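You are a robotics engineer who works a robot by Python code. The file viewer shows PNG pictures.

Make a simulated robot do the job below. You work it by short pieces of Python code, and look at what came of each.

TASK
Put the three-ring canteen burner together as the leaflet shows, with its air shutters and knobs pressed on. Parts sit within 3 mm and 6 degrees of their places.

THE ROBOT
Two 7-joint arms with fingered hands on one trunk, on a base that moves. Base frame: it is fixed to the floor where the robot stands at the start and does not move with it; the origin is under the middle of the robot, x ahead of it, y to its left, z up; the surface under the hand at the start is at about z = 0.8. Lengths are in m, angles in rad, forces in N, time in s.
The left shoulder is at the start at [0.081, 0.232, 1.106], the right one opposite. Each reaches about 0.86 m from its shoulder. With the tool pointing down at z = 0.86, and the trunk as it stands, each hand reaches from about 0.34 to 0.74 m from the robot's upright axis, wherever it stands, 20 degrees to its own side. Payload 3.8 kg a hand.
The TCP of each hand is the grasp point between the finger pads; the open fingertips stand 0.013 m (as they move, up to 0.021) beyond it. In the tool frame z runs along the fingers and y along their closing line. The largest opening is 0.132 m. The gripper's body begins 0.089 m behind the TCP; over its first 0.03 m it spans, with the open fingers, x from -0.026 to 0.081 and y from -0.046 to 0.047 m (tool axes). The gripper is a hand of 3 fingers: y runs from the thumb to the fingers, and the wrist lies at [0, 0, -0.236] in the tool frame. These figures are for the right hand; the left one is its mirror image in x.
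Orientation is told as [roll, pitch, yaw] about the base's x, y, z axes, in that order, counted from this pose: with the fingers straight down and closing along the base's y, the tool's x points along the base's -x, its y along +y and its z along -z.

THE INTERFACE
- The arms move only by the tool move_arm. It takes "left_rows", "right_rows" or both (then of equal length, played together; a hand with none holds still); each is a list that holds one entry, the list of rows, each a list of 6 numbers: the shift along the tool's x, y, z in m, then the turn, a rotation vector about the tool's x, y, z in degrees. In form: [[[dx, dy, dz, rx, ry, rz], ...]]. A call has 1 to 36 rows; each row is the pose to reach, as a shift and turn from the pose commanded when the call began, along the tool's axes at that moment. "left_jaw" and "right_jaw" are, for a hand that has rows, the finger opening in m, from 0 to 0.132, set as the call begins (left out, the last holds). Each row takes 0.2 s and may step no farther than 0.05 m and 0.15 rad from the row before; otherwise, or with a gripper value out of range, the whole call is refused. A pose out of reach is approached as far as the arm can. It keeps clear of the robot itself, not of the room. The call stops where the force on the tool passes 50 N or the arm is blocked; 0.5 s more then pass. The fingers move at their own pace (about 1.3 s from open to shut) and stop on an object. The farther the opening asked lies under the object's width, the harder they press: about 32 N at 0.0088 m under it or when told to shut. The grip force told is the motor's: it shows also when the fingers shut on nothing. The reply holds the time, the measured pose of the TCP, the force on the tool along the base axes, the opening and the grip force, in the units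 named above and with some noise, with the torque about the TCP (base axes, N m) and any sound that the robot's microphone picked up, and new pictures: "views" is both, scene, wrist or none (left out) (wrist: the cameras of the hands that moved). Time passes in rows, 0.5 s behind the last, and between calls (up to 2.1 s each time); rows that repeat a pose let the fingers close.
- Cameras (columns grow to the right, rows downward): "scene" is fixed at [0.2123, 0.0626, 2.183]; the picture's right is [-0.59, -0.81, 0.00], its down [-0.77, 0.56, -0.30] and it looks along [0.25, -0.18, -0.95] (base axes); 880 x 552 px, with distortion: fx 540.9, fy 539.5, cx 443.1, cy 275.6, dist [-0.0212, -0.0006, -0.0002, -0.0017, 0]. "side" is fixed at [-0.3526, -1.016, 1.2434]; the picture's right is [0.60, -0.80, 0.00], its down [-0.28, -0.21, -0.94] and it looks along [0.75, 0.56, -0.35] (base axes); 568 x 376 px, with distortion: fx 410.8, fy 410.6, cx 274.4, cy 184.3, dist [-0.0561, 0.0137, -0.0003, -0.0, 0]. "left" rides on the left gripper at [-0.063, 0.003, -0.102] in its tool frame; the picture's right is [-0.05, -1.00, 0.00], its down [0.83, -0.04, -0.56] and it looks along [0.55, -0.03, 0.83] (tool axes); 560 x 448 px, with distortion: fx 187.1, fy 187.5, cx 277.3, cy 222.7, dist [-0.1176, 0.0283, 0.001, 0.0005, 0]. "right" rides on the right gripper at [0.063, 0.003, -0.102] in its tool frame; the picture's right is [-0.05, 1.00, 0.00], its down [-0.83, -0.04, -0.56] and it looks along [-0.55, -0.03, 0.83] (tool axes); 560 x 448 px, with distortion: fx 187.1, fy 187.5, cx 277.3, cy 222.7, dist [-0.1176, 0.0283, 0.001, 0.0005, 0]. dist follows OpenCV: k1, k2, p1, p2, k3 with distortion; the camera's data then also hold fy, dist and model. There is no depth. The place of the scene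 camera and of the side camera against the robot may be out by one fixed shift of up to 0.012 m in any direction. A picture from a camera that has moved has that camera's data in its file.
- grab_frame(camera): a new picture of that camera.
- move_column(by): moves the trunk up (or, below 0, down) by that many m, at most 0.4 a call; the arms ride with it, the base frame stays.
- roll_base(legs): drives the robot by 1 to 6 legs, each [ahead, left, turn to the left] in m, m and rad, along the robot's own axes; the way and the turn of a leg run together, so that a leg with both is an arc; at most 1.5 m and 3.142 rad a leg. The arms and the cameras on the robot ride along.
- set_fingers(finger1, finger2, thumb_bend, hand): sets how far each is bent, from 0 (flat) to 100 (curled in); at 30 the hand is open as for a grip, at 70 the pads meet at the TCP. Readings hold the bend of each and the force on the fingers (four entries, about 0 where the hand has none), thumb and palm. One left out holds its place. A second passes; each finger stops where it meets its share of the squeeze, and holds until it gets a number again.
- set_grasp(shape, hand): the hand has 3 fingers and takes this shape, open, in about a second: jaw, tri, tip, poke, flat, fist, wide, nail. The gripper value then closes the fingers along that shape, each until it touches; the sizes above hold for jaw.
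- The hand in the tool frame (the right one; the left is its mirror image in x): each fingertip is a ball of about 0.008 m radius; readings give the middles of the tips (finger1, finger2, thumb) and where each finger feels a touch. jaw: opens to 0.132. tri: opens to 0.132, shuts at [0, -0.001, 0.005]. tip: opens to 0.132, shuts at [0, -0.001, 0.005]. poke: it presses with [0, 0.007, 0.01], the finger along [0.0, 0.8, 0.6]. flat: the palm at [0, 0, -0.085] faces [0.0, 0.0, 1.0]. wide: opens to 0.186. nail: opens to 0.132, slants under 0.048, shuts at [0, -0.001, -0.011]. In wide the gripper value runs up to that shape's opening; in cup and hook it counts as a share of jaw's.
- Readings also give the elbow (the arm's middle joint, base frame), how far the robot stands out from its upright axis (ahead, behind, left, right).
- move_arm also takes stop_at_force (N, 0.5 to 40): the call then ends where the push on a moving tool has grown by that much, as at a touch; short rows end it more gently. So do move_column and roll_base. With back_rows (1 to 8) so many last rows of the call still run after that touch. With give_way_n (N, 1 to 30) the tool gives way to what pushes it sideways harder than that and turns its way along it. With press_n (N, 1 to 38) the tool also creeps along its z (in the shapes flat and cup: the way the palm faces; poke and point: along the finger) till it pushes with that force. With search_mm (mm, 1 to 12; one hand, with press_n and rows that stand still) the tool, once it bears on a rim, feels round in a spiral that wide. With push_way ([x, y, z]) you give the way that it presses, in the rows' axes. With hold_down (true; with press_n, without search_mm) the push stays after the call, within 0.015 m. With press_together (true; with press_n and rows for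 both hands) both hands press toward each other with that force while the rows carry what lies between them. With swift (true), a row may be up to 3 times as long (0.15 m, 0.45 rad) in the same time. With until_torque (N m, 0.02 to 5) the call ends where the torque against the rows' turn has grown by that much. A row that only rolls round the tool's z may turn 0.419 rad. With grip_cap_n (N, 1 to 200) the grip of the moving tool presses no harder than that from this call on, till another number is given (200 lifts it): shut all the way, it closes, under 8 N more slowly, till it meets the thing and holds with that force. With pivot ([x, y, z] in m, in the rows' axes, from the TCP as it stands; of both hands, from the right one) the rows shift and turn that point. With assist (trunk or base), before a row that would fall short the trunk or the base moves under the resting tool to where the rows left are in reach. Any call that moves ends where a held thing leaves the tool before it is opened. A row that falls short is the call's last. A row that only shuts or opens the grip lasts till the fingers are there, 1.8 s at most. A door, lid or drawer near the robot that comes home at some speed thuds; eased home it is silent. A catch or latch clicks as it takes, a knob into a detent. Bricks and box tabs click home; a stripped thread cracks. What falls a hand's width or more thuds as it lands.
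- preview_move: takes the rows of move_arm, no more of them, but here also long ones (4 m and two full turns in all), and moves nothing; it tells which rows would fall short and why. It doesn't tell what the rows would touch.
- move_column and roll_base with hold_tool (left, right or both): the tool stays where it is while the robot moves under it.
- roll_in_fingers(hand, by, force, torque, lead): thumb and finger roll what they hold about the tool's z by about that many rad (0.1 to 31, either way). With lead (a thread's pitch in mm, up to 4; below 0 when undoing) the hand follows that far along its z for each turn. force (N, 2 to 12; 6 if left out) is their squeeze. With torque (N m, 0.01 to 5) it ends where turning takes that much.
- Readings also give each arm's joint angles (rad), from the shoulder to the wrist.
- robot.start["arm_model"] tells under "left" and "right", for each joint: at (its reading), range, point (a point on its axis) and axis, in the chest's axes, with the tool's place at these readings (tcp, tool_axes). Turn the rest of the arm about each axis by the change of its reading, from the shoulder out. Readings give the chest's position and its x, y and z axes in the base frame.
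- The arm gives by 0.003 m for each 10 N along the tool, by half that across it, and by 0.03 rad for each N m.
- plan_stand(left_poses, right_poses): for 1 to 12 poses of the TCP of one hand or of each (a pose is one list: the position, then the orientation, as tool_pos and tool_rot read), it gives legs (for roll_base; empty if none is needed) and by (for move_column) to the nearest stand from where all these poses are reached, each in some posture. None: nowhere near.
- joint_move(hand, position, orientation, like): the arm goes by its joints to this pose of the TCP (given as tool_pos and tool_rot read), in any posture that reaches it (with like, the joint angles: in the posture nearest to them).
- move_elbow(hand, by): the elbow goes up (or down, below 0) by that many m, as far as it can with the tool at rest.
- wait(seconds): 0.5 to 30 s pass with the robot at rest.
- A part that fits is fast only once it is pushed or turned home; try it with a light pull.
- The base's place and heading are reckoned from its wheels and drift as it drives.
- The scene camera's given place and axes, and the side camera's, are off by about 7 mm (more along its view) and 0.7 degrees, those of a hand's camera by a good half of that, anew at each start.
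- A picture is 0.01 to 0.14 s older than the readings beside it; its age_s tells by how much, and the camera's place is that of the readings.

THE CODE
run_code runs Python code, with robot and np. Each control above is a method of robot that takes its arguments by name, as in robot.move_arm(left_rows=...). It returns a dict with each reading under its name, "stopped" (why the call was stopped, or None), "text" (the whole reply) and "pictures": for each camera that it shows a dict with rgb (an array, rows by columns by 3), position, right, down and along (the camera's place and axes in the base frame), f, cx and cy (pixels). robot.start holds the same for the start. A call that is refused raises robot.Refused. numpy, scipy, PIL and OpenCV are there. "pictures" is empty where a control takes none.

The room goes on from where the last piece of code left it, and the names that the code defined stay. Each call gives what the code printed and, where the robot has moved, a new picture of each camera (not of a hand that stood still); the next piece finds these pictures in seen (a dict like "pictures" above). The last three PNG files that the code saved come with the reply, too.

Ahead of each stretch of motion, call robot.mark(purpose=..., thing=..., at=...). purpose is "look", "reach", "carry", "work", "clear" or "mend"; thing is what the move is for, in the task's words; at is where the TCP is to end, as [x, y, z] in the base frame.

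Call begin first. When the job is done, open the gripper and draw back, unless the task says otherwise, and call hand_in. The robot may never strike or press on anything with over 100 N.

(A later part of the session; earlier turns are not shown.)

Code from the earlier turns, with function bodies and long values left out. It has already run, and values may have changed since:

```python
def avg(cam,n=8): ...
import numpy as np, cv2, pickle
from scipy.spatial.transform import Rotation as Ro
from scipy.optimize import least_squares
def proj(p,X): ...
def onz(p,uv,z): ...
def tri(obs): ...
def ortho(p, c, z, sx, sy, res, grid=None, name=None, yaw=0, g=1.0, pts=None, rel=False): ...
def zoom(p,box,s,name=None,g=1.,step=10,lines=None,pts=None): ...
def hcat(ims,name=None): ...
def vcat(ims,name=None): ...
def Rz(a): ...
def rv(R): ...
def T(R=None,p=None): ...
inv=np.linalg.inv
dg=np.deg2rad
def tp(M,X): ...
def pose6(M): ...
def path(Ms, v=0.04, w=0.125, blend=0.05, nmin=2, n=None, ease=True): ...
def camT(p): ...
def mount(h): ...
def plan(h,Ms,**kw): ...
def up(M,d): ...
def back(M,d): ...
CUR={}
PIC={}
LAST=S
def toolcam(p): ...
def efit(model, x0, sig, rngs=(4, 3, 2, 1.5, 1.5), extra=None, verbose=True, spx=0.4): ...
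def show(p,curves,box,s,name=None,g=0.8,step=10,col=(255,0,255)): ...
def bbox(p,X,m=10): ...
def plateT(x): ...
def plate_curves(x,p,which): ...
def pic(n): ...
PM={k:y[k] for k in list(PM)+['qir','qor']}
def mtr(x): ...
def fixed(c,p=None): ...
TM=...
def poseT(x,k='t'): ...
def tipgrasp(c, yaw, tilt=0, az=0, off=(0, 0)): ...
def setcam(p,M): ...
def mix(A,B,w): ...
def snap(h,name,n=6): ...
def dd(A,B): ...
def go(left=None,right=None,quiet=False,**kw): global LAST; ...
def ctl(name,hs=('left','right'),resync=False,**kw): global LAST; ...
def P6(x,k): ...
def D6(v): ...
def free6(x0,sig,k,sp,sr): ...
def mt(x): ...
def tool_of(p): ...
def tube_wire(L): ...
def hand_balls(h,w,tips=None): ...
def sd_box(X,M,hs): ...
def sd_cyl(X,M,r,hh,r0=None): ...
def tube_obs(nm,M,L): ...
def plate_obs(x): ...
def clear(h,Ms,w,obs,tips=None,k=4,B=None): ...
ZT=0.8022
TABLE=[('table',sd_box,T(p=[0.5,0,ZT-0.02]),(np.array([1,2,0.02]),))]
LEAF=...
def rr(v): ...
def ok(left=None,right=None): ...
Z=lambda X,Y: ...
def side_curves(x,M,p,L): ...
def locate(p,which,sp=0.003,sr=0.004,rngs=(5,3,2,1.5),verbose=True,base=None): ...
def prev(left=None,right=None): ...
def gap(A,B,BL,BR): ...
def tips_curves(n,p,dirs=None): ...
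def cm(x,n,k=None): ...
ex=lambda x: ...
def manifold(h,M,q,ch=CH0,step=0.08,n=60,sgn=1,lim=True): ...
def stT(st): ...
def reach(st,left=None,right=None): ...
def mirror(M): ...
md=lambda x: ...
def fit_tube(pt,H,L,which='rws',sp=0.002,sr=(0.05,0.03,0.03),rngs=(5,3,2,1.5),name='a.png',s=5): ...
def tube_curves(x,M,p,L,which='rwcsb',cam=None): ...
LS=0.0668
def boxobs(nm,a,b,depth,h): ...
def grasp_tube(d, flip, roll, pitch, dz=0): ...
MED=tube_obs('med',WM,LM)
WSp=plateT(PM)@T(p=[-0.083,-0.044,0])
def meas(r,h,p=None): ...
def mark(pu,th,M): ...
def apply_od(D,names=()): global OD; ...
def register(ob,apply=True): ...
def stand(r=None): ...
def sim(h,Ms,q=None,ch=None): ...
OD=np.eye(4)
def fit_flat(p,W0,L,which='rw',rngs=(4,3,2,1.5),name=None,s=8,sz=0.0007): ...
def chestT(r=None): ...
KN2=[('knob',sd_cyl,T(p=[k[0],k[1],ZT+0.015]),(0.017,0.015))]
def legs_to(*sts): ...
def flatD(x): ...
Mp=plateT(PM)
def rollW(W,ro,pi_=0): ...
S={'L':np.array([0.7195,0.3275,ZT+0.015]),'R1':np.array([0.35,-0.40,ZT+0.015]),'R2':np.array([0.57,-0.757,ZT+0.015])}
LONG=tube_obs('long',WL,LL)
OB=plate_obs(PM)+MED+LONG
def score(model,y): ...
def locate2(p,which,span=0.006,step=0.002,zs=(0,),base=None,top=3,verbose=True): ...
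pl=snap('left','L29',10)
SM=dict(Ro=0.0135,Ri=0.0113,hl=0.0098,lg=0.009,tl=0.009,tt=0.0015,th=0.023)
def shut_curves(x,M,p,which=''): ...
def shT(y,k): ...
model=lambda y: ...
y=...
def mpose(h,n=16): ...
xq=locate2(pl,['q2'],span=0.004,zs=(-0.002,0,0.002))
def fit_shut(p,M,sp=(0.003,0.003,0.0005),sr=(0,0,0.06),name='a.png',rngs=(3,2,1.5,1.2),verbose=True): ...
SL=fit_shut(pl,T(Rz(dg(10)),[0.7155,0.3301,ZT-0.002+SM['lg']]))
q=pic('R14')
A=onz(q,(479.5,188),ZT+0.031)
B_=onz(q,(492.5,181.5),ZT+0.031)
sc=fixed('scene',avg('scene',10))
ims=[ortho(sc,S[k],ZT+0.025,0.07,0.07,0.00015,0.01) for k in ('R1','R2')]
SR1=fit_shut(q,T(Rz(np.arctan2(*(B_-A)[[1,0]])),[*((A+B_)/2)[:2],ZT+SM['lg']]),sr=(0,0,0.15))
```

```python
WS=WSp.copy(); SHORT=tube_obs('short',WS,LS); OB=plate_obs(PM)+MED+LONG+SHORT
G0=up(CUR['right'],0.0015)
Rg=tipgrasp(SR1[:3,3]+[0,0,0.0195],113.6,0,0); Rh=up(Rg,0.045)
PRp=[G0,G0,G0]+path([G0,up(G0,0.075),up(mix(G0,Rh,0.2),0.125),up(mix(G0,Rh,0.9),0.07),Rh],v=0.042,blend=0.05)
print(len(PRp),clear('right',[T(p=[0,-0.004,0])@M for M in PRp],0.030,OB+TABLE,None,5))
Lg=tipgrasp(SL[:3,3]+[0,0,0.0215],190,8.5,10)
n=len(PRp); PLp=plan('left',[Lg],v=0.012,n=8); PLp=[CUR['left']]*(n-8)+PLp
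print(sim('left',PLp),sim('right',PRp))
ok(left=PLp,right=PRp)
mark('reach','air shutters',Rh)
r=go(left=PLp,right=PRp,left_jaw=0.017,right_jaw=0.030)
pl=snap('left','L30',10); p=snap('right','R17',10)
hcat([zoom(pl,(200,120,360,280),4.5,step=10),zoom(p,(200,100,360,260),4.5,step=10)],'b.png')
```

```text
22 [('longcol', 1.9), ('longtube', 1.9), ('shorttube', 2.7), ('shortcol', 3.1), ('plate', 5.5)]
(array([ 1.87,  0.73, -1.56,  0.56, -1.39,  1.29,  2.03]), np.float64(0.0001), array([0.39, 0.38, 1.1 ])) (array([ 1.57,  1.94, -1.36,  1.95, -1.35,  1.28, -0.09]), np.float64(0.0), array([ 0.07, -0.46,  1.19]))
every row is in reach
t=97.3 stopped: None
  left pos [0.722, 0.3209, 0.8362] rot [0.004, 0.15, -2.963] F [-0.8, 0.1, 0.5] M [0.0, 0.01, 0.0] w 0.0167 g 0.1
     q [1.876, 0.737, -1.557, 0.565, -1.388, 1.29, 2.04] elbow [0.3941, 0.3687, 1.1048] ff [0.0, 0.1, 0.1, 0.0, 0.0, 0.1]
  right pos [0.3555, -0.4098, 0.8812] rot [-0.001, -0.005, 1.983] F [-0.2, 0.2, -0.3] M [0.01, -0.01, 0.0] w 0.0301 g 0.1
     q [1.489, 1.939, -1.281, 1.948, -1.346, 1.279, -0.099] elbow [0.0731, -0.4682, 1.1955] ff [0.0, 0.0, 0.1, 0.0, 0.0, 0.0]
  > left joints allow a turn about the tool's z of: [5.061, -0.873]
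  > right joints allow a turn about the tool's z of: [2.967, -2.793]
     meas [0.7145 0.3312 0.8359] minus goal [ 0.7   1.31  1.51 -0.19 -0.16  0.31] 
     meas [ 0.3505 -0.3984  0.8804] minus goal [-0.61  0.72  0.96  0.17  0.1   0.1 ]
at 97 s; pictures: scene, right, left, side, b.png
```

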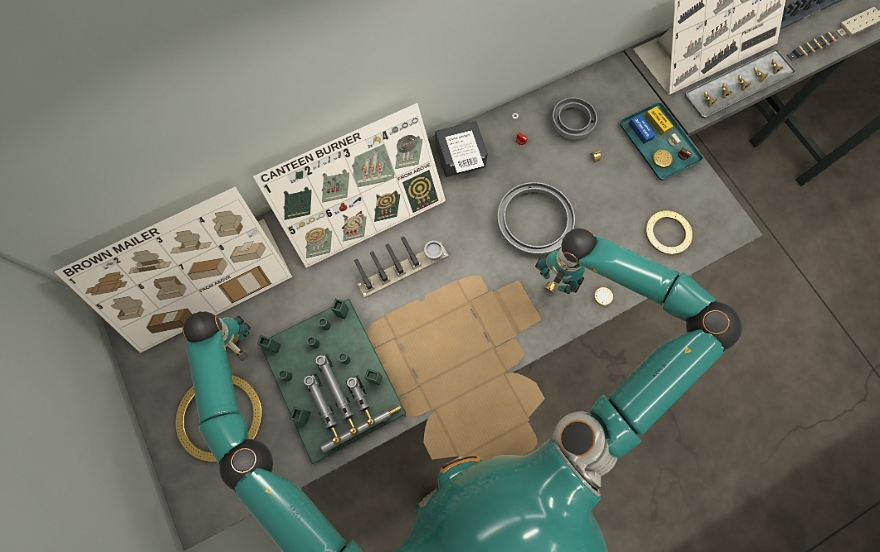

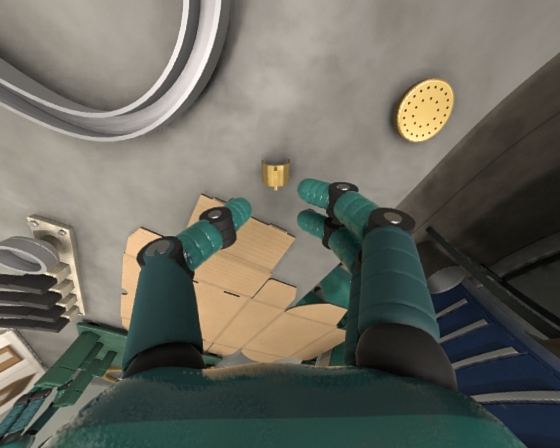

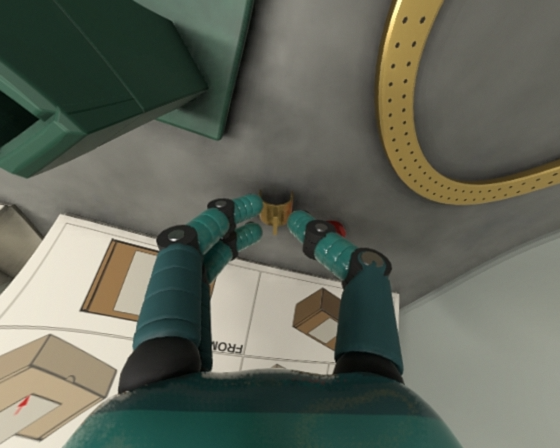

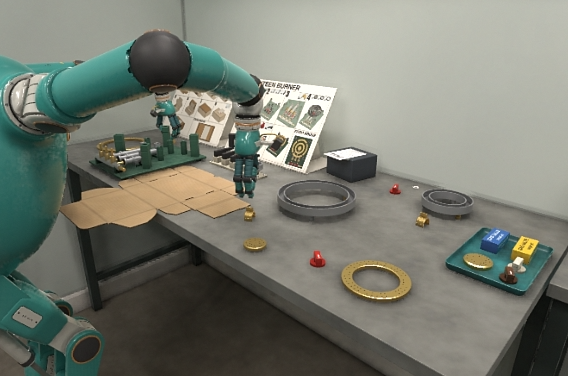

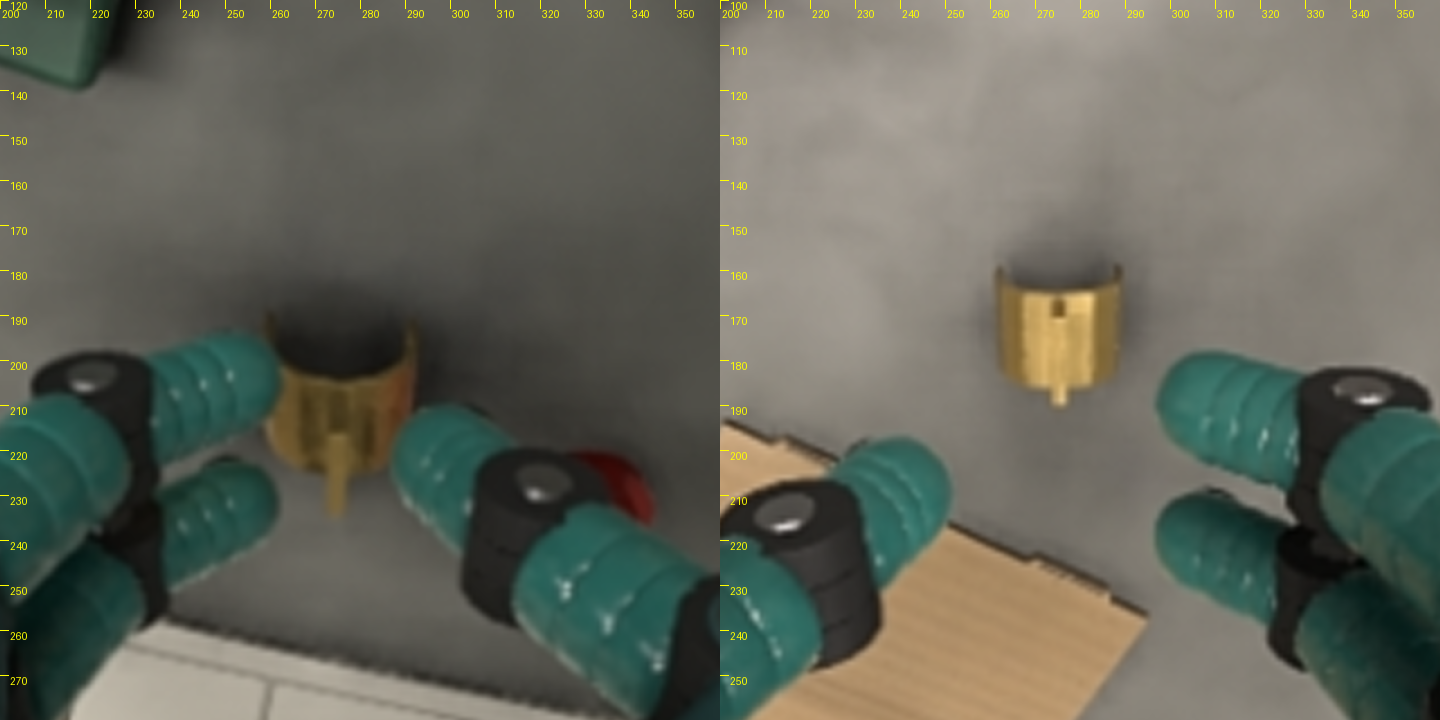

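```python
SL2=fit_shut(pl,SL,sp=(0.003,0.003,0.003),name='a.png'); print(dd(SL2,SL)); print('axis in tool',dd(inv(CUR['left'])@SL2,np.eye(4))[:3], tp(inv(CUR['left']),SL2[:3,3]+[0,0,0.019])*1e3)
# tab top triangulated over the two pictures
for uvA,uvB in [((279.9,180.3),(275.3,216.3)),((279.0,196.7),(274.6,234.8))]:
    print(tri([(pic('L29'),uvA),(pic('L30'),uvB)]))
SR=fit_shut(p,SR1,sp=(0.004,0.004,0.001),name='b.png',rngs=(5,3,2,1.5,1.2)); print(dd(SR,SR1))
print(LAST['left_fingertips'],LAST['right_fingertips'])
```

```text
t0=0.0026(0.0010) t1=-0.0003(0.0001) t2=-0.0006(0.0012) t5=0.0228(0.0166)
  n 42 median px 0.19 in 0.7px 0.93
[ 2.62  0.17 -0.57  0.    0.    1.31]
axis in tool [-0.68  0.29 26.72] [2.1307 0.2918 7.9237]
(array([0.703 , 0.3275, 0.8379]), [array([0., 0.]), array([-0., -0.])])
(array([0.7208, 0.3309, 0.8365]), [array([0.02, 0.  ]), array([-0.01, -0.  ])])
t0=0.0029(0.0004) t1=-0.0009(0.0002) t2=-0.0006(0.0009) t5=-0.0482(0.0167)
  n 53 median px 0.31 in 0.7px 0.92
[ 0.29 -3.03 -0.59  0.    0.   -2.76]
[[-0.0125, 0.0154, 0.0047], [0.0113, 0.0158, 0.005], [0.0, -0.0185, 0.0043]] [[0.0124, 0.0228, 0.0046], [-0.0119, 0.0226, 0.0058], [-0.0002, -0.0242, 0.0042]]
at 97 s; pictures: a.png, b.png
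```

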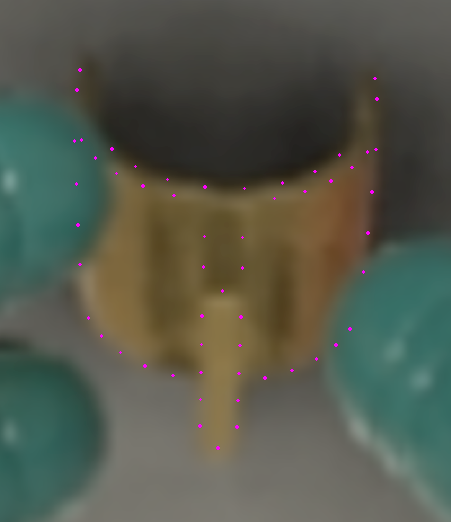

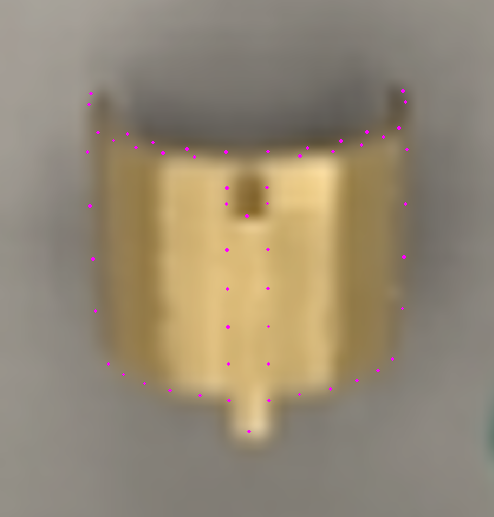

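```python
Lg=tipgrasp(np.array([0.7166,0.3302,0.8275]),190.5,8.5,10)
a=np.rad2deg(rv(SR[:3,:3]))[2]+180
Rg=tipgrasp(SR[:3,3]+[0,0,0.0192],a+0.7,0,0)
PRp=plan('right',[up(Rg,0.02),Rg],v=0.015,blend=0.01,n=5); PLp=plan('left',[Lg],n=5)
ok(left=PLp,right=PRp)
mark('reach','air shutters',Rg)
r=go(left=PLp,right=PRp,right_jaw=0.017)
pl=snap('left','L31',10); p=snap('right','R18',10)
SL2=fit_shut(pl,T(Rz(dg(10.5)),[0.7166,0.3302,0.8085]),sp=(0.003,0.003,0.001),name='a.png'); print(tp(inv(CUR['left']),SL2[:3,3]+[0,0,0.019])*1e3)
SR2=fit_shut(p,SR,sp=(0.003,0.003,0.001),name='b.png'); print(tp(inv(CUR['right']),SR2[:3,3]+[0,0,0.019])*1e3)
```

```text
every row is in reach
t=98.6 stopped: None
  left pos [0.722, 0.3207, 0.8329] rot [0.003, 0.153, -2.961] F [-1.1, 0.3, -0.1] M [0.0, 0.0, 0.0] w 0.0167 g 0.0
     q [1.871, 0.723, -1.555, 0.538, -1.386, 1.288, 2.025] elbow [0.3951, 0.3644, 1.1018] ff [0.0, 0.0, 0.1, 0.1, 0.0, 0.1]
  right pos [0.3557, -0.4135, 0.8329] rot [0.002, -0.002, 1.944] F [-0.4, -0.3, -0.9] M [0.0, 0.0, 0.02] w 0.0172 g 0.0
     q [1.408, 1.888, -1.325, 1.929, -1.401, 1.162, -0.054] elbow [0.089, -0.4726, 1.1838] ff [0.1, 0.0, 0.0, 0.0, 0.0, 0.0]
  > left joints allow a turn about the tool's z of: [5.061, -0.873]
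  > right joints allow a turn about the tool's z of: [2.967, -2.793]
     meas [0.7159 0.3316 0.8337] minus goal [-0.09  1.47  1.72 -0.08 -0.24 -0.08] 
     meas [ 0.3507 -0.4023  0.8332] minus goal [-0.63 -0.14 -0.41  0.15  0.15  0.04] 
t0=0.0007(0.0007) t1=-0.0007(0.0001) t2=-0.0003(0.0008) t5=0.0087(0.0173)
  n 46 median px 0.26 in 0.7px 0.85
[0.6486 0.6688 4.9116]
t0=-0.0009(0.0005) t1=-0.0003(0.0001) t2=-0.0001(0.0008) t5=-0.0025(0.0179)
  n 47 median px 0.4 in 0.7px 0.77
[-0.8996  0.2691  4.758 ]
at 99 s; pictures: scene, right, side, a.png, b.png
```

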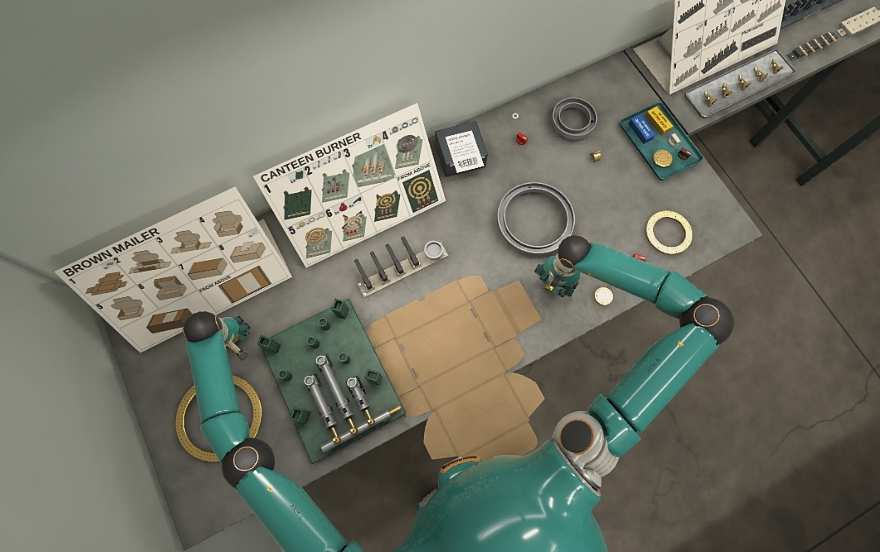

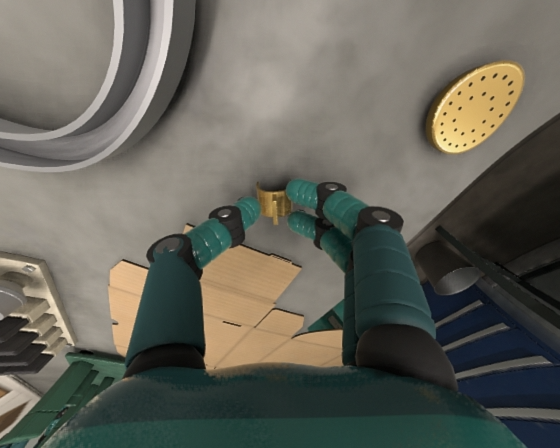

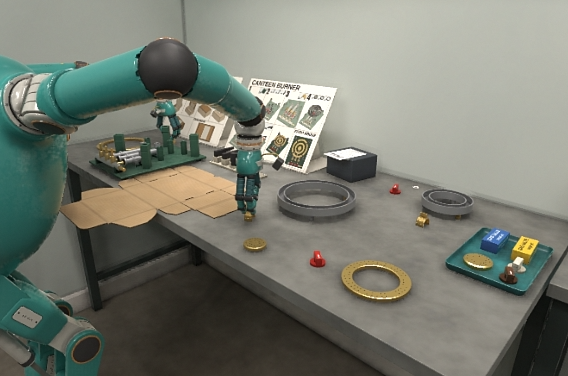

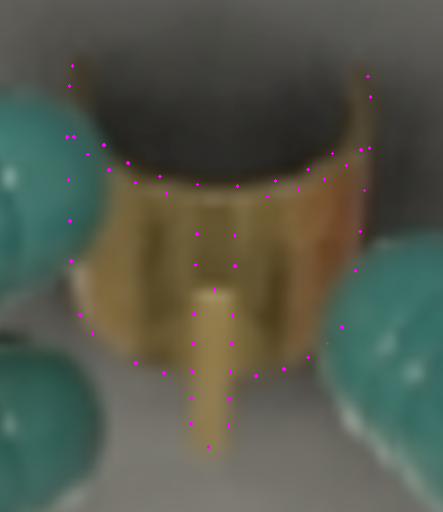

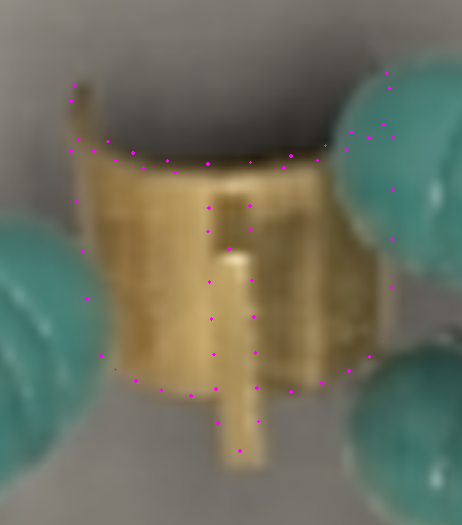

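```python
r=go(left=[CUR['left']],right=[CUR['right']],left_jaw=0.0,right_jaw=0.0,grip_cap_n=20)
print(LAST['left_fingertips'],LAST['left_touch']); print(LAST['right_fingertips'],LAST['right_touch'])
pl=snap('left','L32',8); p=snap('right','R19',8)
hcat([zoom(pl,(235,170,315,250),9,step=10),zoom(p,(235,165,315,245),9,step=10)],'b.png')
```

```text
t=100.1 stopped: None
  left pos [0.7223, 0.3194, 0.8347] rot [0.006, 0.151, -2.965] F [0.6, -0.4, 3.1] M [-0.05, -0.02, 0.01] w 0.0005 g 19.9
     q [1.873, 0.723, -1.555, 0.538, -1.384, 1.29, 2.025] elbow [0.3951, 0.3644, 1.1018] ff [9.6, 8.2, 0.1, 0.1, 16.9, 0.0]
  right pos [0.3551, -0.4135, 0.8345] rot [0.002, -0.002, 1.944] F [0.3, -0.4, 1.7] M [0.0, 0.03, -0.01] w 0.0 g 11.5
     q [1.41, 1.89, -1.325, 1.929, -1.401, 1.166, -0.054] elbow [0.0844, -0.4729, 1.1816] ff [4.8, 3.9, 0.1, 0.0, 8.7, 0.1]
  > left joints allow a turn about the tool's z of: [5.061, -0.873]
  > right joints allow a turn about the tool's z of: [2.967, -2.793]
     meas [0.7159 0.3308 0.8347] minus goal [ 0.    0.67  2.77 -0.27 -0.21 -0.26] 
     meas [ 0.3505 -0.4021  0.8346] minus goal [-0.88  0.07  1.01  0.09  0.16 -0.02] 
[[-0.0121, 0.0082, 0.0057], [0.0123, 0.006, 0.0049], [-0.0005, -0.0071, 0.0031]] [[-0.0076, 0.0067, 0.0139], [0.0109, 0.0012, 0.0037], [0.001, -0.0029, 0.0056]]
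[[0.0115, 0.0083, 0.0055], [-0.0119, 0.0071, 0.0044], [0.0002, -0.0074, 0.0045]] [[0.0069, 0.0079, 0.014], [-0.0115, 0.0015, 0.0046], [-0.0014, -0.0036, 0.0059]]
at 100 s; pictures: scene, right, left, side, b.png
```

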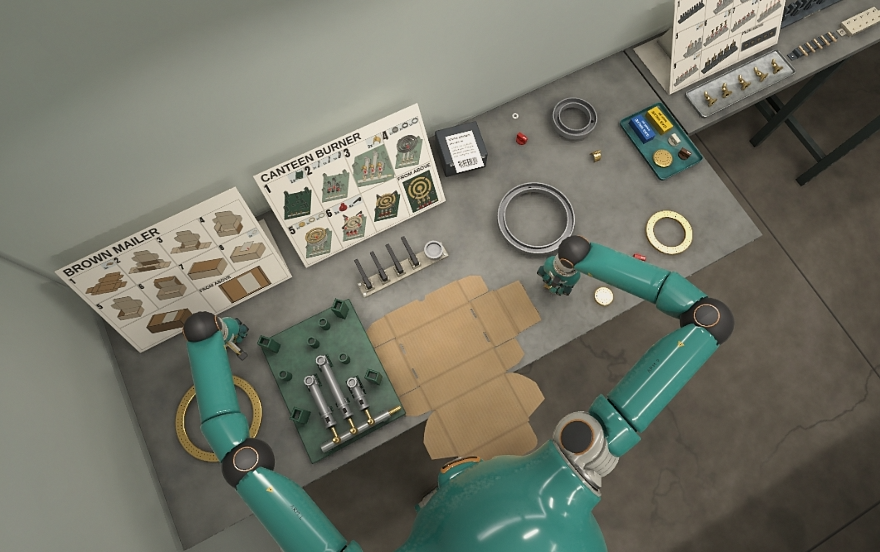

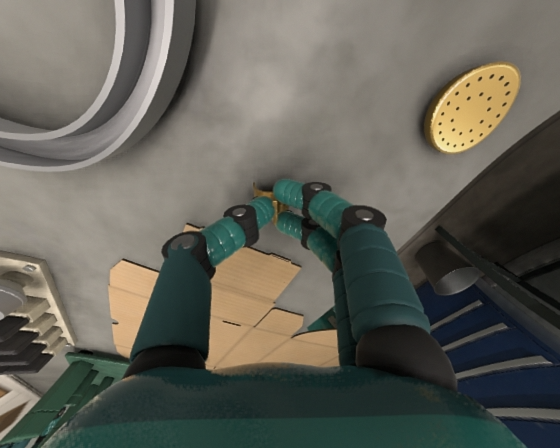

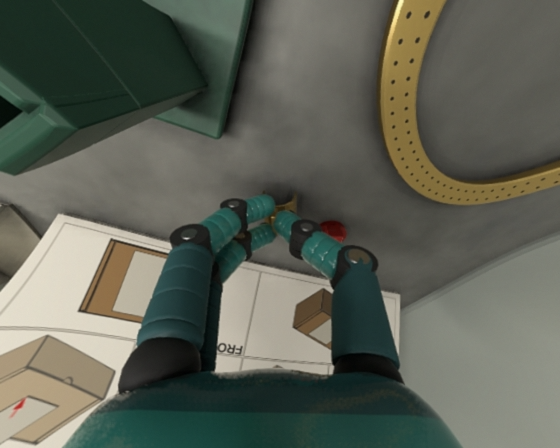

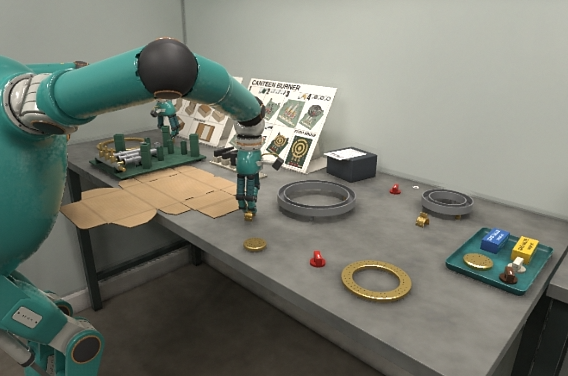

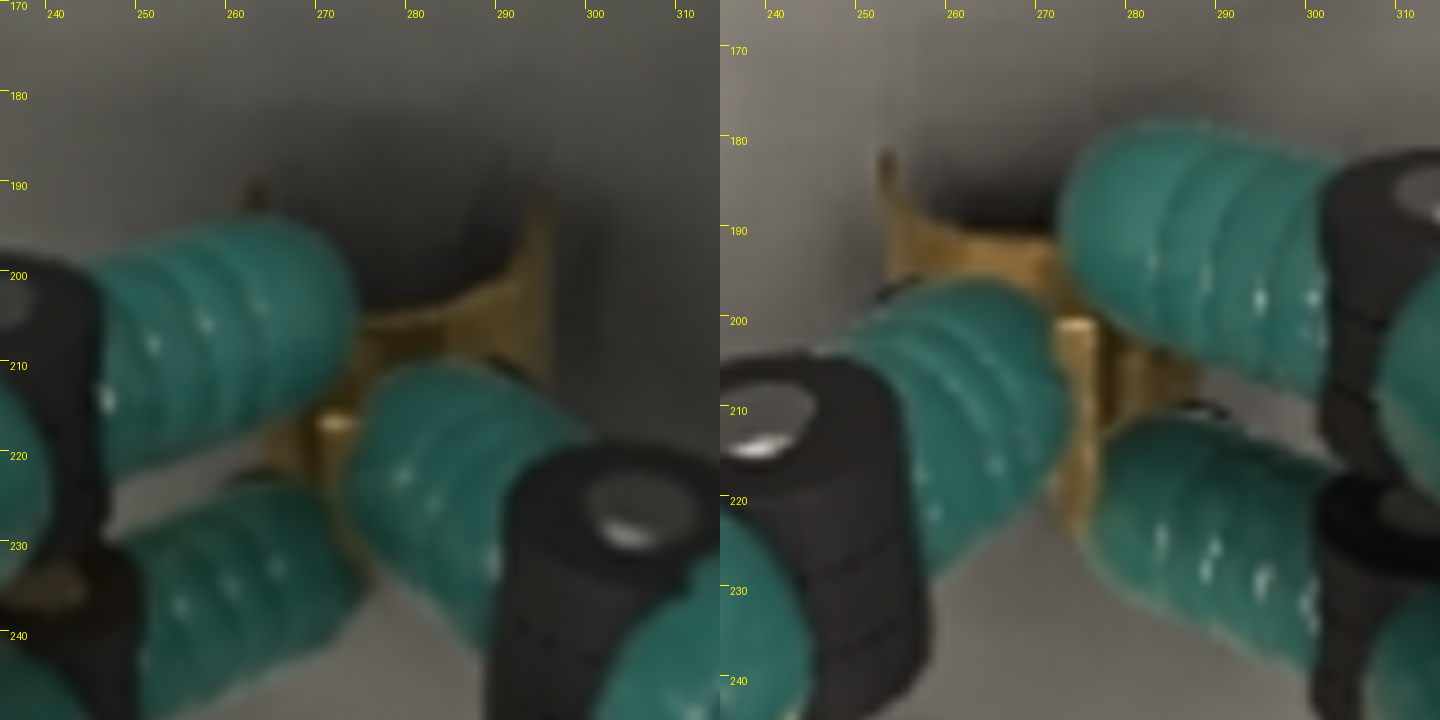

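```python
PLp=[back(CUR['left'],d) for d in (0.005,0.014,0.027,0.04)]; PRp=[up(CUR['right'],d) for d in (0.005,0.014,0.027,0.04)]
ok(left=PLp,right=PRp)
mark('carry','air shutters',tp(Mp,[-0.1335,0.044,0.043]))
r=go(left=PLp,right=PRp)
print(LAST['left_fingertips'],LAST['left_touch']); print(LAST['right_fingertips'],LAST['right_touch'])
pl=snap('left','L33',10); p=snap('right','R20',10)
hcat([zoom(pl,(235,170,315,250),9,step=10,g=0.7),zoom(p,(235,165,315,245),9,step=10,g=0.7)],'b.png')
sd=fixed('side',avg('side',10)); ims=[]
for h in ('left','right'):
    uv=proj(sd,CUR[h][:3,3]); ims.append(zoom(sd,(uv[0]-16,uv[1]-12,uv[0]+16,uv[1]+22),16,step=5))
hcat(ims,'a.png')
```

```text
every row is in reach
t=101.4 stopped: None
  left pos [0.718, 0.3186, 0.8737] rot [0.004, 0.153, -2.956] F [-0.4, -0.1, -0.3] M [0.0, -0.04, 0.0] w 0.0 g 20.3
     q [1.934, 0.791, -1.557, 0.648, -1.391, 1.34, 2.087] elbow [0.3917, 0.3802, 1.1313] ff [10.4, 8.9, 0.0, 0.0, 17.4, 0.0]
  right pos [0.3568, -0.4143, 0.8732] rot [0.001, -0.002, 1.944] F [-0.3, -0.1, -0.5] M [0.02, 0.0, 0.03] w 0.0 g 19.9
     q [1.452, 1.932, -1.264, 1.934, -1.349, 1.264, -0.073] elbow [0.0765, -0.4719, 1.1956] ff [9.0, 9.2, 0.0, 0.0, 16.8, 0.1]
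  > left joints allow a turn about the tool's z of: [5.061, -0.873]
  > right joints allow a turn about the tool's z of: [2.967, -2.793]
     meas [0.7112 0.3299 0.8734] minus goal [ 1.11  0.86  1.92 -0.08 -0.23  0.26] 
     meas [ 0.351  -0.4021  0.8733] minus goal [-0.41  0.1  -0.27  0.08  0.07  0.08] 
[[-0.0121, 0.0082, 0.0057], [0.0123, 0.006, 0.0049], [-0.0005, -0.0071, 0.0031]] [[-0.0067, 0.0065, 0.0134], [0.0112, 0.0009, 0.0039], [0.0012, -0.003, 0.0074]]
[[0.0112, 0.0067, 0.0063], [-0.0119, 0.0071, 0.0044], [0.0001, -0.0078, 0.0024]] [[0.0069, 0.0066, 0.0143], [-0.0113, 0.0014, 0.0062], [-0.0012, -0.0037, 0.0076]]
at 101 s; pictures: scene, right, left, side, b.png, a.png
```

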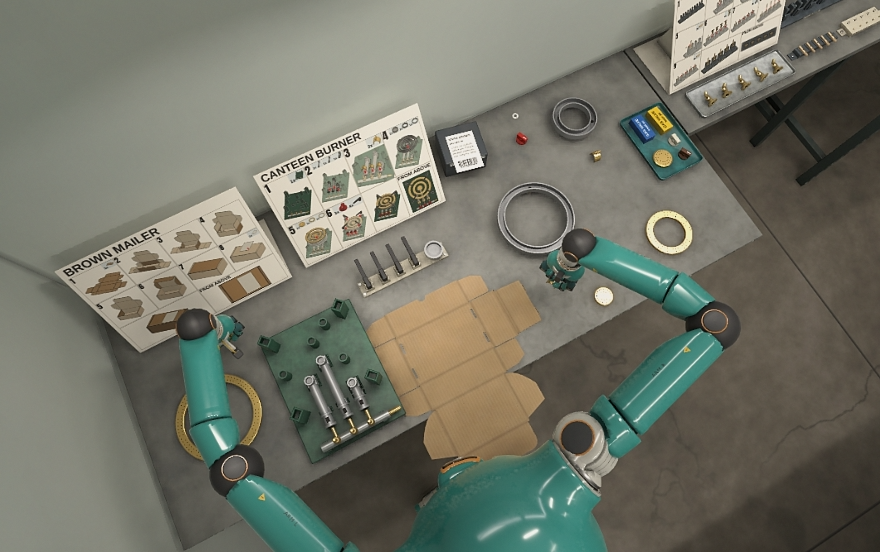

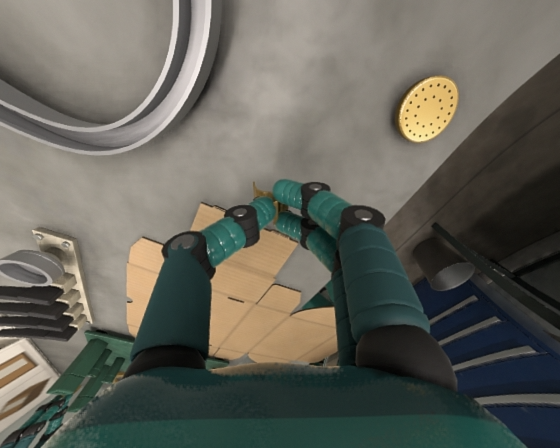

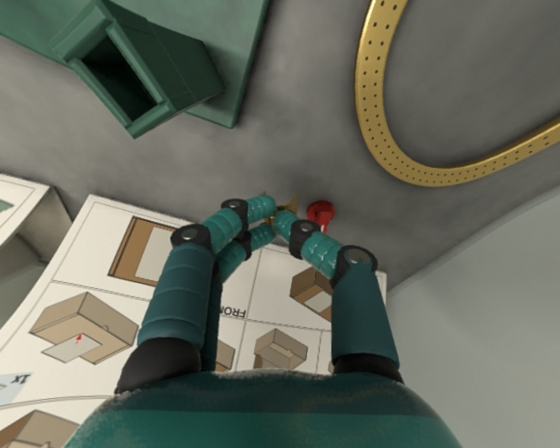

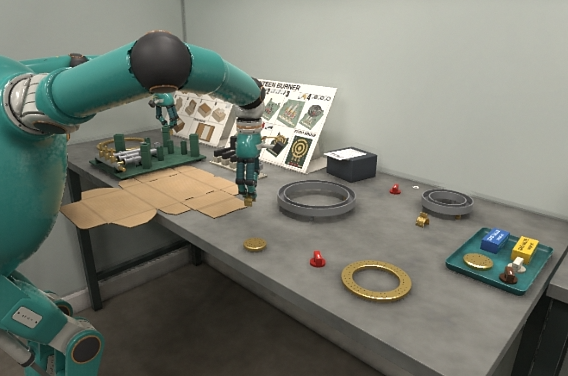

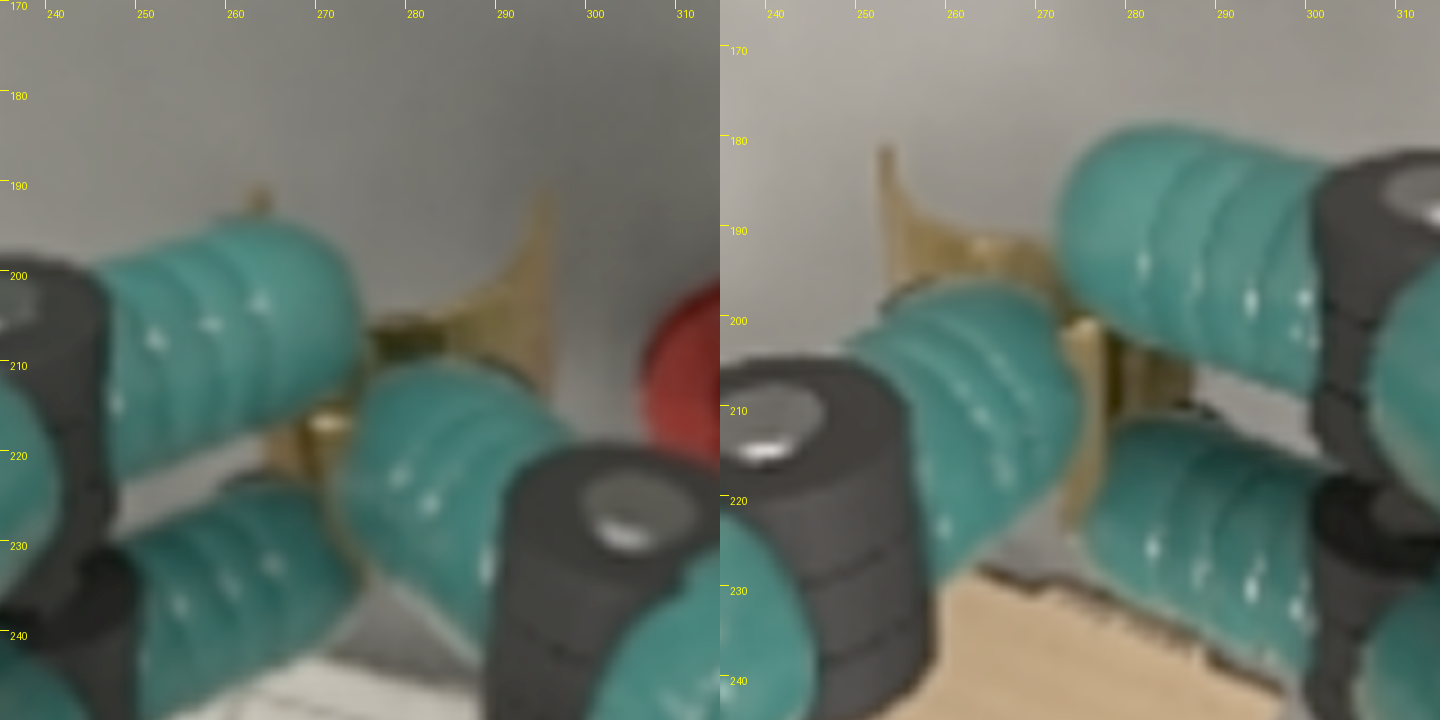

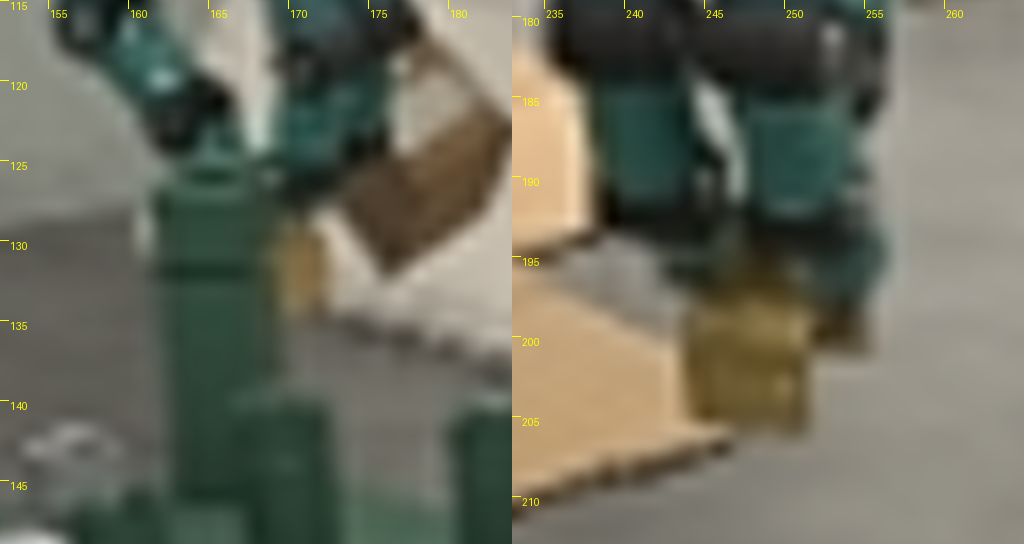

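```python
vcat([hcat([zoom(pic(n),(250,182,305,240),12,step=5,g=0.7) for n in ('L31','L33')]),hcat([zoom(pic(n),(245,172,300,230),12,step=5,g=0.7) for n in ('R18','R20')])],'a.png')
```

```text
at 101 s; pictures: a.png
```

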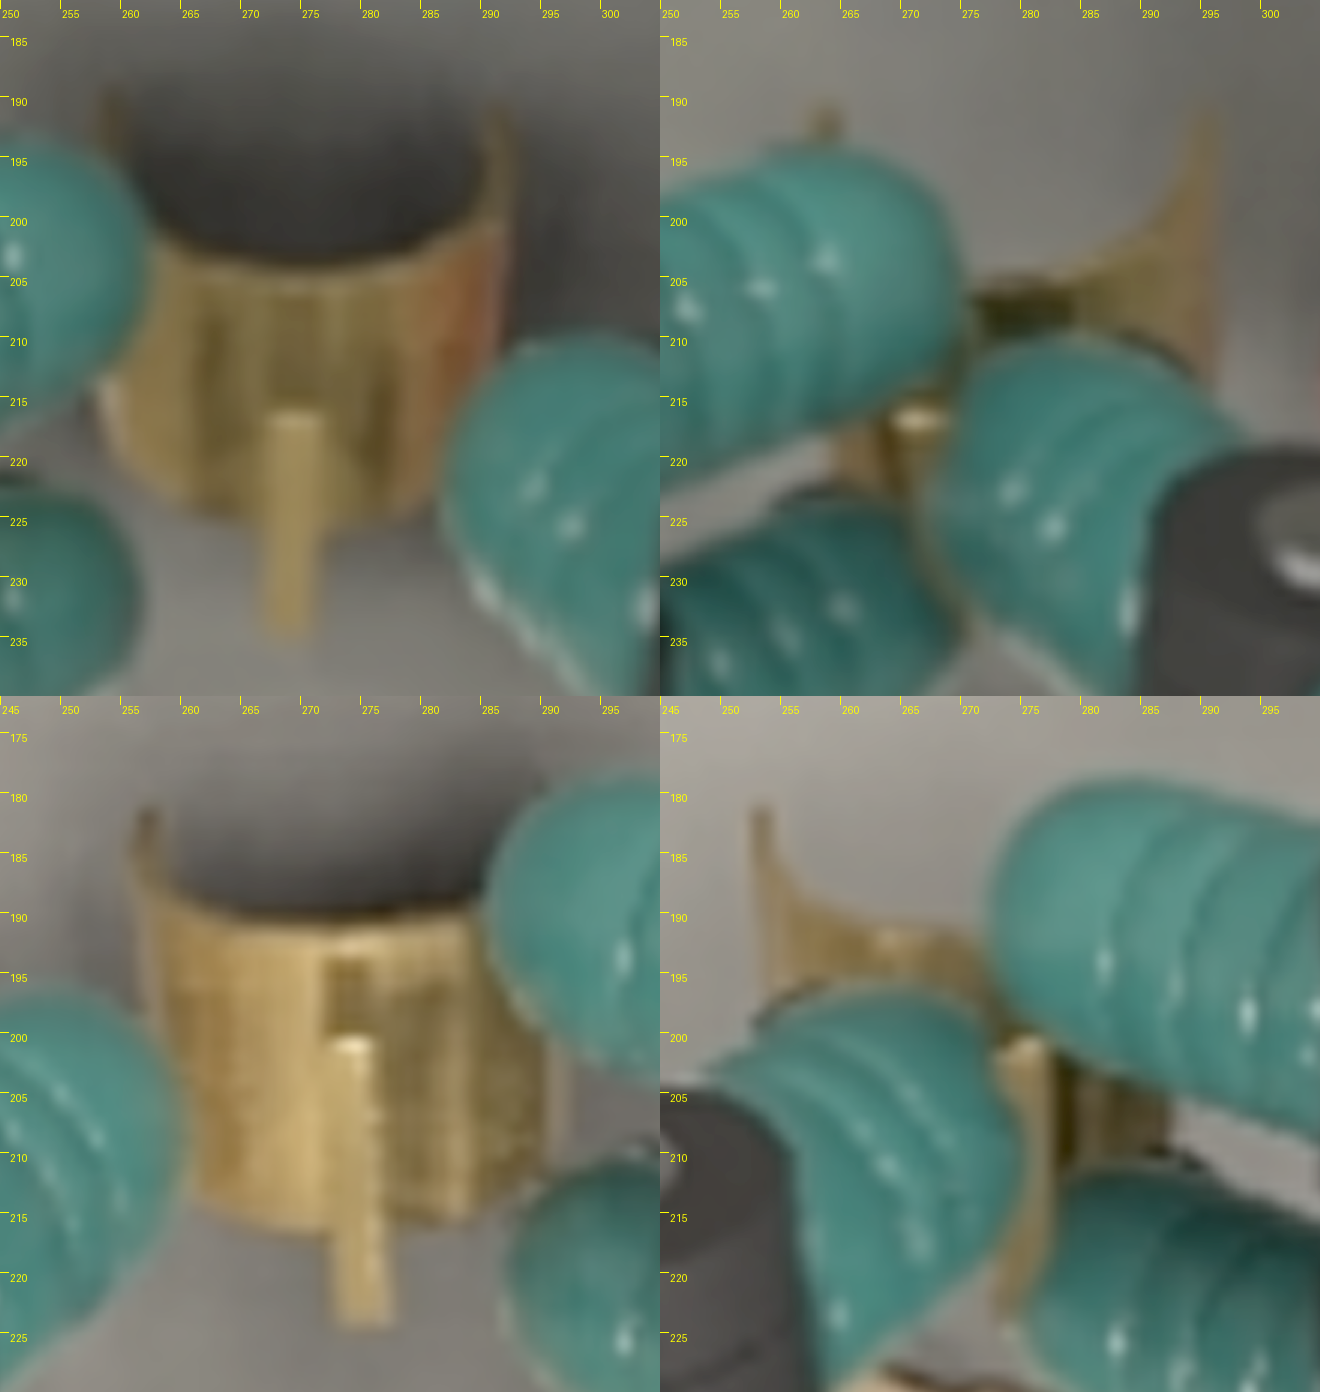

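```python
def pfit(p,M,pts,sp,sr,spx=0.35,verbose=True):
    # pts: (model point, uv) ; uv entries may be nan
    sg=np.r_[np.broadcast_to(sp,3),np.broadcast_to(sr,3)]
    def f(v): return np.r_[np.nan_to_num(np.concatenate([proj(p,tp(M@D6(v*sg),X))-uv for X,uv in pts]))/spx,v]
    s=least_squares(f,np.zeros(6)); v=s.x*sg; sd=np.sqrt(np.diag(inv(s.jac.T@s.jac)))*sg
    if verbose: print('d',(v[:3]*1e3).round(1),np.rad2deg(v[3:]).round(1),'sd',(sd[:3]*1e3).round(1),np.rad2deg(sd[3:]).round(1),'res',(f(s.x)[:-6]*spx).round(1))
    return M@D6(v)
Rm=(SM['Ro']+SM['Ri'])/2; hl,lg,tl,th,Ro_=SM['hl'],SM['lg'],SM['tl'],SM['th'],SM['Ro']; nan=np.nan
# left: camera on the -x side of the shutter; image right = +y of the shutter
pb=toolcam(pic('L31')); pa=toolcam(pic('L33')); Hb=inv(PIC['L31']['tool'])@SL2
X=[[-hl,-Rm,-lg],[-hl,Rm,-lg],[-tl,0,th],[tl,0,th],[0.008,Ro_,0.001],[0.009,-Ro_,0.001]]
ub=[(259.5,189.5),(291.7,190.7),(274.7,216.8),(273.9,235.2),(291.0,nan),(258.2,nan)]
ua=[(263.8,190.6),(295.7,190.7),(271.3,216.8),(273.8,235.0),(296.3,nan),(264.0,nan)]
off=[proj(pb,tp(Hb,x))-u for x,u in zip(X,ub)]; print(np.round(off,1))
HSl=pfit(pa,Hb,[(x,np.array(u)+o) for x,u,o in zip(X,ua,off)],(0.001,0.004,0.0012),(0.3,0.04,0.15))
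# right: camera on the +x side
pb=toolcam(pic('R18')); pa=toolcam(pic('R20')); Hb2=inv(PIC['R18']['tool'])@SR2
X=[[hl,Rm,-lg],[tl,0,th],[-tl,0,th],[-0.005,-Ro_,0.001],[0.005,Ro_,0.001]]
ub=[(257.2,181.3),(274.2,200.8),(275.2,224.3),(292.2,nan),(257.3,nan)]
ua=[(253.5,181.2),(275.6,200.8),(274.6,224.3),(287.5,nan),(253.6,nan)]
off=[proj(pb,tp(Hb2,x))-u for x,u in zip(X,ub)]; print(np.round(off,1))
HSr=pfit(pa,Hb2,[(x,np.array(u)+o) for x,u,o in zip(X,ua,off)],(0.001,0.004,0.0012),(0.3,0.04,0.15))
print(HSl,HSr)
WSh={k:Mp@T(p=[-0.1498+(TM['c1']+TM['c2'])/2,v,0.0196]) for k,v in (('L',0.044),('M',0),('R',-0.044))}
for h,H,k in (('left',HSl,'L'),('right',HSr,'R')):
    G=WSh[k]@inv(H); print(h,pose6(G),clear(h,G,0.0,OB,None,4),clear(h,G,0.016,OB,None,3))
```

```text
[[ 0.3 -0.6]
 [-0.6 -0.6]
 [-0.  -0.5]
 [ 0.1 -0.8]
 [-0.2  nan]
 [ 0.1  nan]]
d [0.2 3.1 0.1] [10.5 -0.5  8.5] sd [0.5 0.1 0.7] [0.5 0.7 0.6] res [ 0.3 -0.2 -0.1 -0.  -0.1 -0.1  0.3  0.3 -0.3  0.  -0.   0. ]
[[ 0.6 -0.9]
 [-0.5 -0.8]
 [-0.2 -1.6]
 [-0.1  nan]
 [-1.1  nan]]
d [-0.2  2.9 -0.2] [ 7.7  0.3 -5. ] sd [0.4 0.2 0.8] [0.5 0.8 0.8] res [-0.5 -0.   0.1 -0.  -0.2  0.   0.2  0.   0.5  0. ]
[[ 0.9801 -0.1284  0.1513 -0.002 ]
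 [-0.1556 -0.9706  0.1837 -0.0024]
 [ 0.1233 -0.2035 -0.9713  0.0236]
 [ 0.      0.      0.      1.    ]] [[ 0.9949  0.1009 -0.0025 -0.0011]
 [ 0.1003 -0.9859  0.1339 -0.0026]
 [ 0.011  -0.1335 -0.991   0.0239]
 [ 0.      0.      0.      1.    ]]
left [0.4060687092814292, 0.245883800212314, 0.8596597284650775, 0.18688252862958787, 0.15191435817092702, 2.861042300766872] [('medcol', -1.7), ('medtube', 0.8), ('q4', 6.2), ('noz', 8.2)] [('medcol', 2.3), ('medtube', 4.3), ('q4', 6.1)]
right [0.39504345324450085, 0.15705000894634827, 0.860060841750023, 0.13432667954205657, -0.0025175669909869303, 3.092437856584971] [('shortcol', 0.4), ('shorttube', 2.3), ('q3', 6.5), ('noz', 12.5)] [('shortcol', 4.3), ('shorttube', 4.4), ('q3', 4.6)]
at 101 s; pictures: none, as the robot has not moved
```

```python
GL=WSh['L']@inv(HSl); GR=WSh['R']@inv(HSr)
Rw=T(p=[0.0,-0.21,0.11])@GR
c=CUR['left']
PLp=plan('left',[up(mix(c,GL,0.05),0.085),up(mix(c,GL,0.97),0.11),up(GL,0.024)],v=0.04,blend=0.05)
PRp=plan('right',[up(mix(CUR['right'],Rw,0.1),0.06),Rw],v=0.04,blend=0.05,n=len(PLp))
Bs=np.array([[u,v,z,0.004] for u in (-0.008,0.008) for v,z in ((-0.012,-0.005),(0.012,-0.005),(0,0.012))])
print(len(PLp),clear('left',PLp,0.0,OB+LEAF,None,4),clear('left',[M@HSl for M in PLp],0,OB,B=Bs))
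print(min(np.linalg.norm(tp(a,[0,0,-0.2])-tp(b,[0,0,-0.2])) for a,b in zip(PLp,PRp)))
print(sim('left',PLp),sim('right',PRp))
ok(left=PLp+[GL],right=PRp+[Rw])
mark('carry','air shutters',GL)
r=go(left=PLp,right=PRp)
pl=snap('left','L34',10); p=snap('right','R21',10)
x=locate2(pl,['q3','q4','nob'],span=0.004); Mx=plateT(x)
y=locate2(p,['q1','q3','q4','r1','r2','r3','nob'],span=0.006,step=0.003)
hcat([zoom(pl,(215,130,335,260),6,step=10,g=0.7),zoom(p,(0,100,200,300),4,step=10,g=0.7)],'b.png')
```

```text
14 [('q4', 12.4), ('medcol', 21.9), ('medtube', 24.4), ('valve', 25.8)] [('medcol', 5.7), ('medtube', 7.7), ('noz', 17.5), ('longcol', 20.1)]
0.32883145948578646
(array([ 1.93,  1.47, -1.52,  2.27, -1.49,  1.09,  2.54]), np.float64(0.0001), array([0.27, 0.56, 1.18])) (array([ 1.94,  0.98, -1.11,  1.98, -1.39,  1.84, -0.12]), np.float64(0.0), array([ 0.32, -0.31,  1.16]))
every row is in reach
t=104.7 stopped: None
  left pos [0.4136, 0.2343, 0.8824] rot [0.182, 0.152, 2.86] F [-0.5, -0.4, 0.5] M [-0.02, 0.0, -0.01] w 0.0 g 19.8
     q [1.895, 1.461, -1.513, 2.26, -1.513, 1.091, 2.548] elbow [0.2756, 0.5514, 1.1806] ff [12.9, 8.5, 0.1, 0.0, 17.5, 0.0]
  right pos [0.4011, -0.0641, 0.9698] rot [0.133, 0.004, 3.091] F [0.3, 0.1, -0.4] M [0.04, 0.0, 0.0] w 0.0 g 20.1
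     q [1.963, 0.991, -1.175, 1.993, -1.379, 1.787, -0.126] elbow [0.3202, -0.3191, 1.1731] ff [13.1, 8.7, 0.0, 0.1, 19.1, 0.1]
  > left joints allow a turn about the tool's z of: [5.411, -0.349]
  > right joints allow a turn about the tool's z of: [3.142, -2.793]
     meas [0.4067 0.2458 0.883 ] minus goal [ 0.61 -0.06 -0.68  0.17 -0.09  0.15] 
     meas [ 0.3946 -0.0528  0.9694] minus goal [-0.4   0.16 -0.61  0.11 -0.34  0.12] 
[(np.float64(32.5), array([-1.65,  1.05,  1.07, -0.  , -0.01, -0.15])), (np.float64(27.8), array([-0.21, -2.04, -0.25,  0.02, -0.02, -0.03])), (np.float64(27.7), array([ 0.04, -2.57, -0.51, -0.02, -0.01, -0.04]))]
[(np.float64(38.8), array([ 1.2 ,  3.13, -1.03,  0.01,  0.03,  0.15])), (np.float64(38.7), array([ 1.24,  3.21, -1.07,  0.03,  0.02,  0.15])), (np.float64(38.5), array([ 1.21,  3.22, -1.11,  0.02,  0.02,  0.15]))]
at 105 s; pictures: scene, right, left, side, b.png
```

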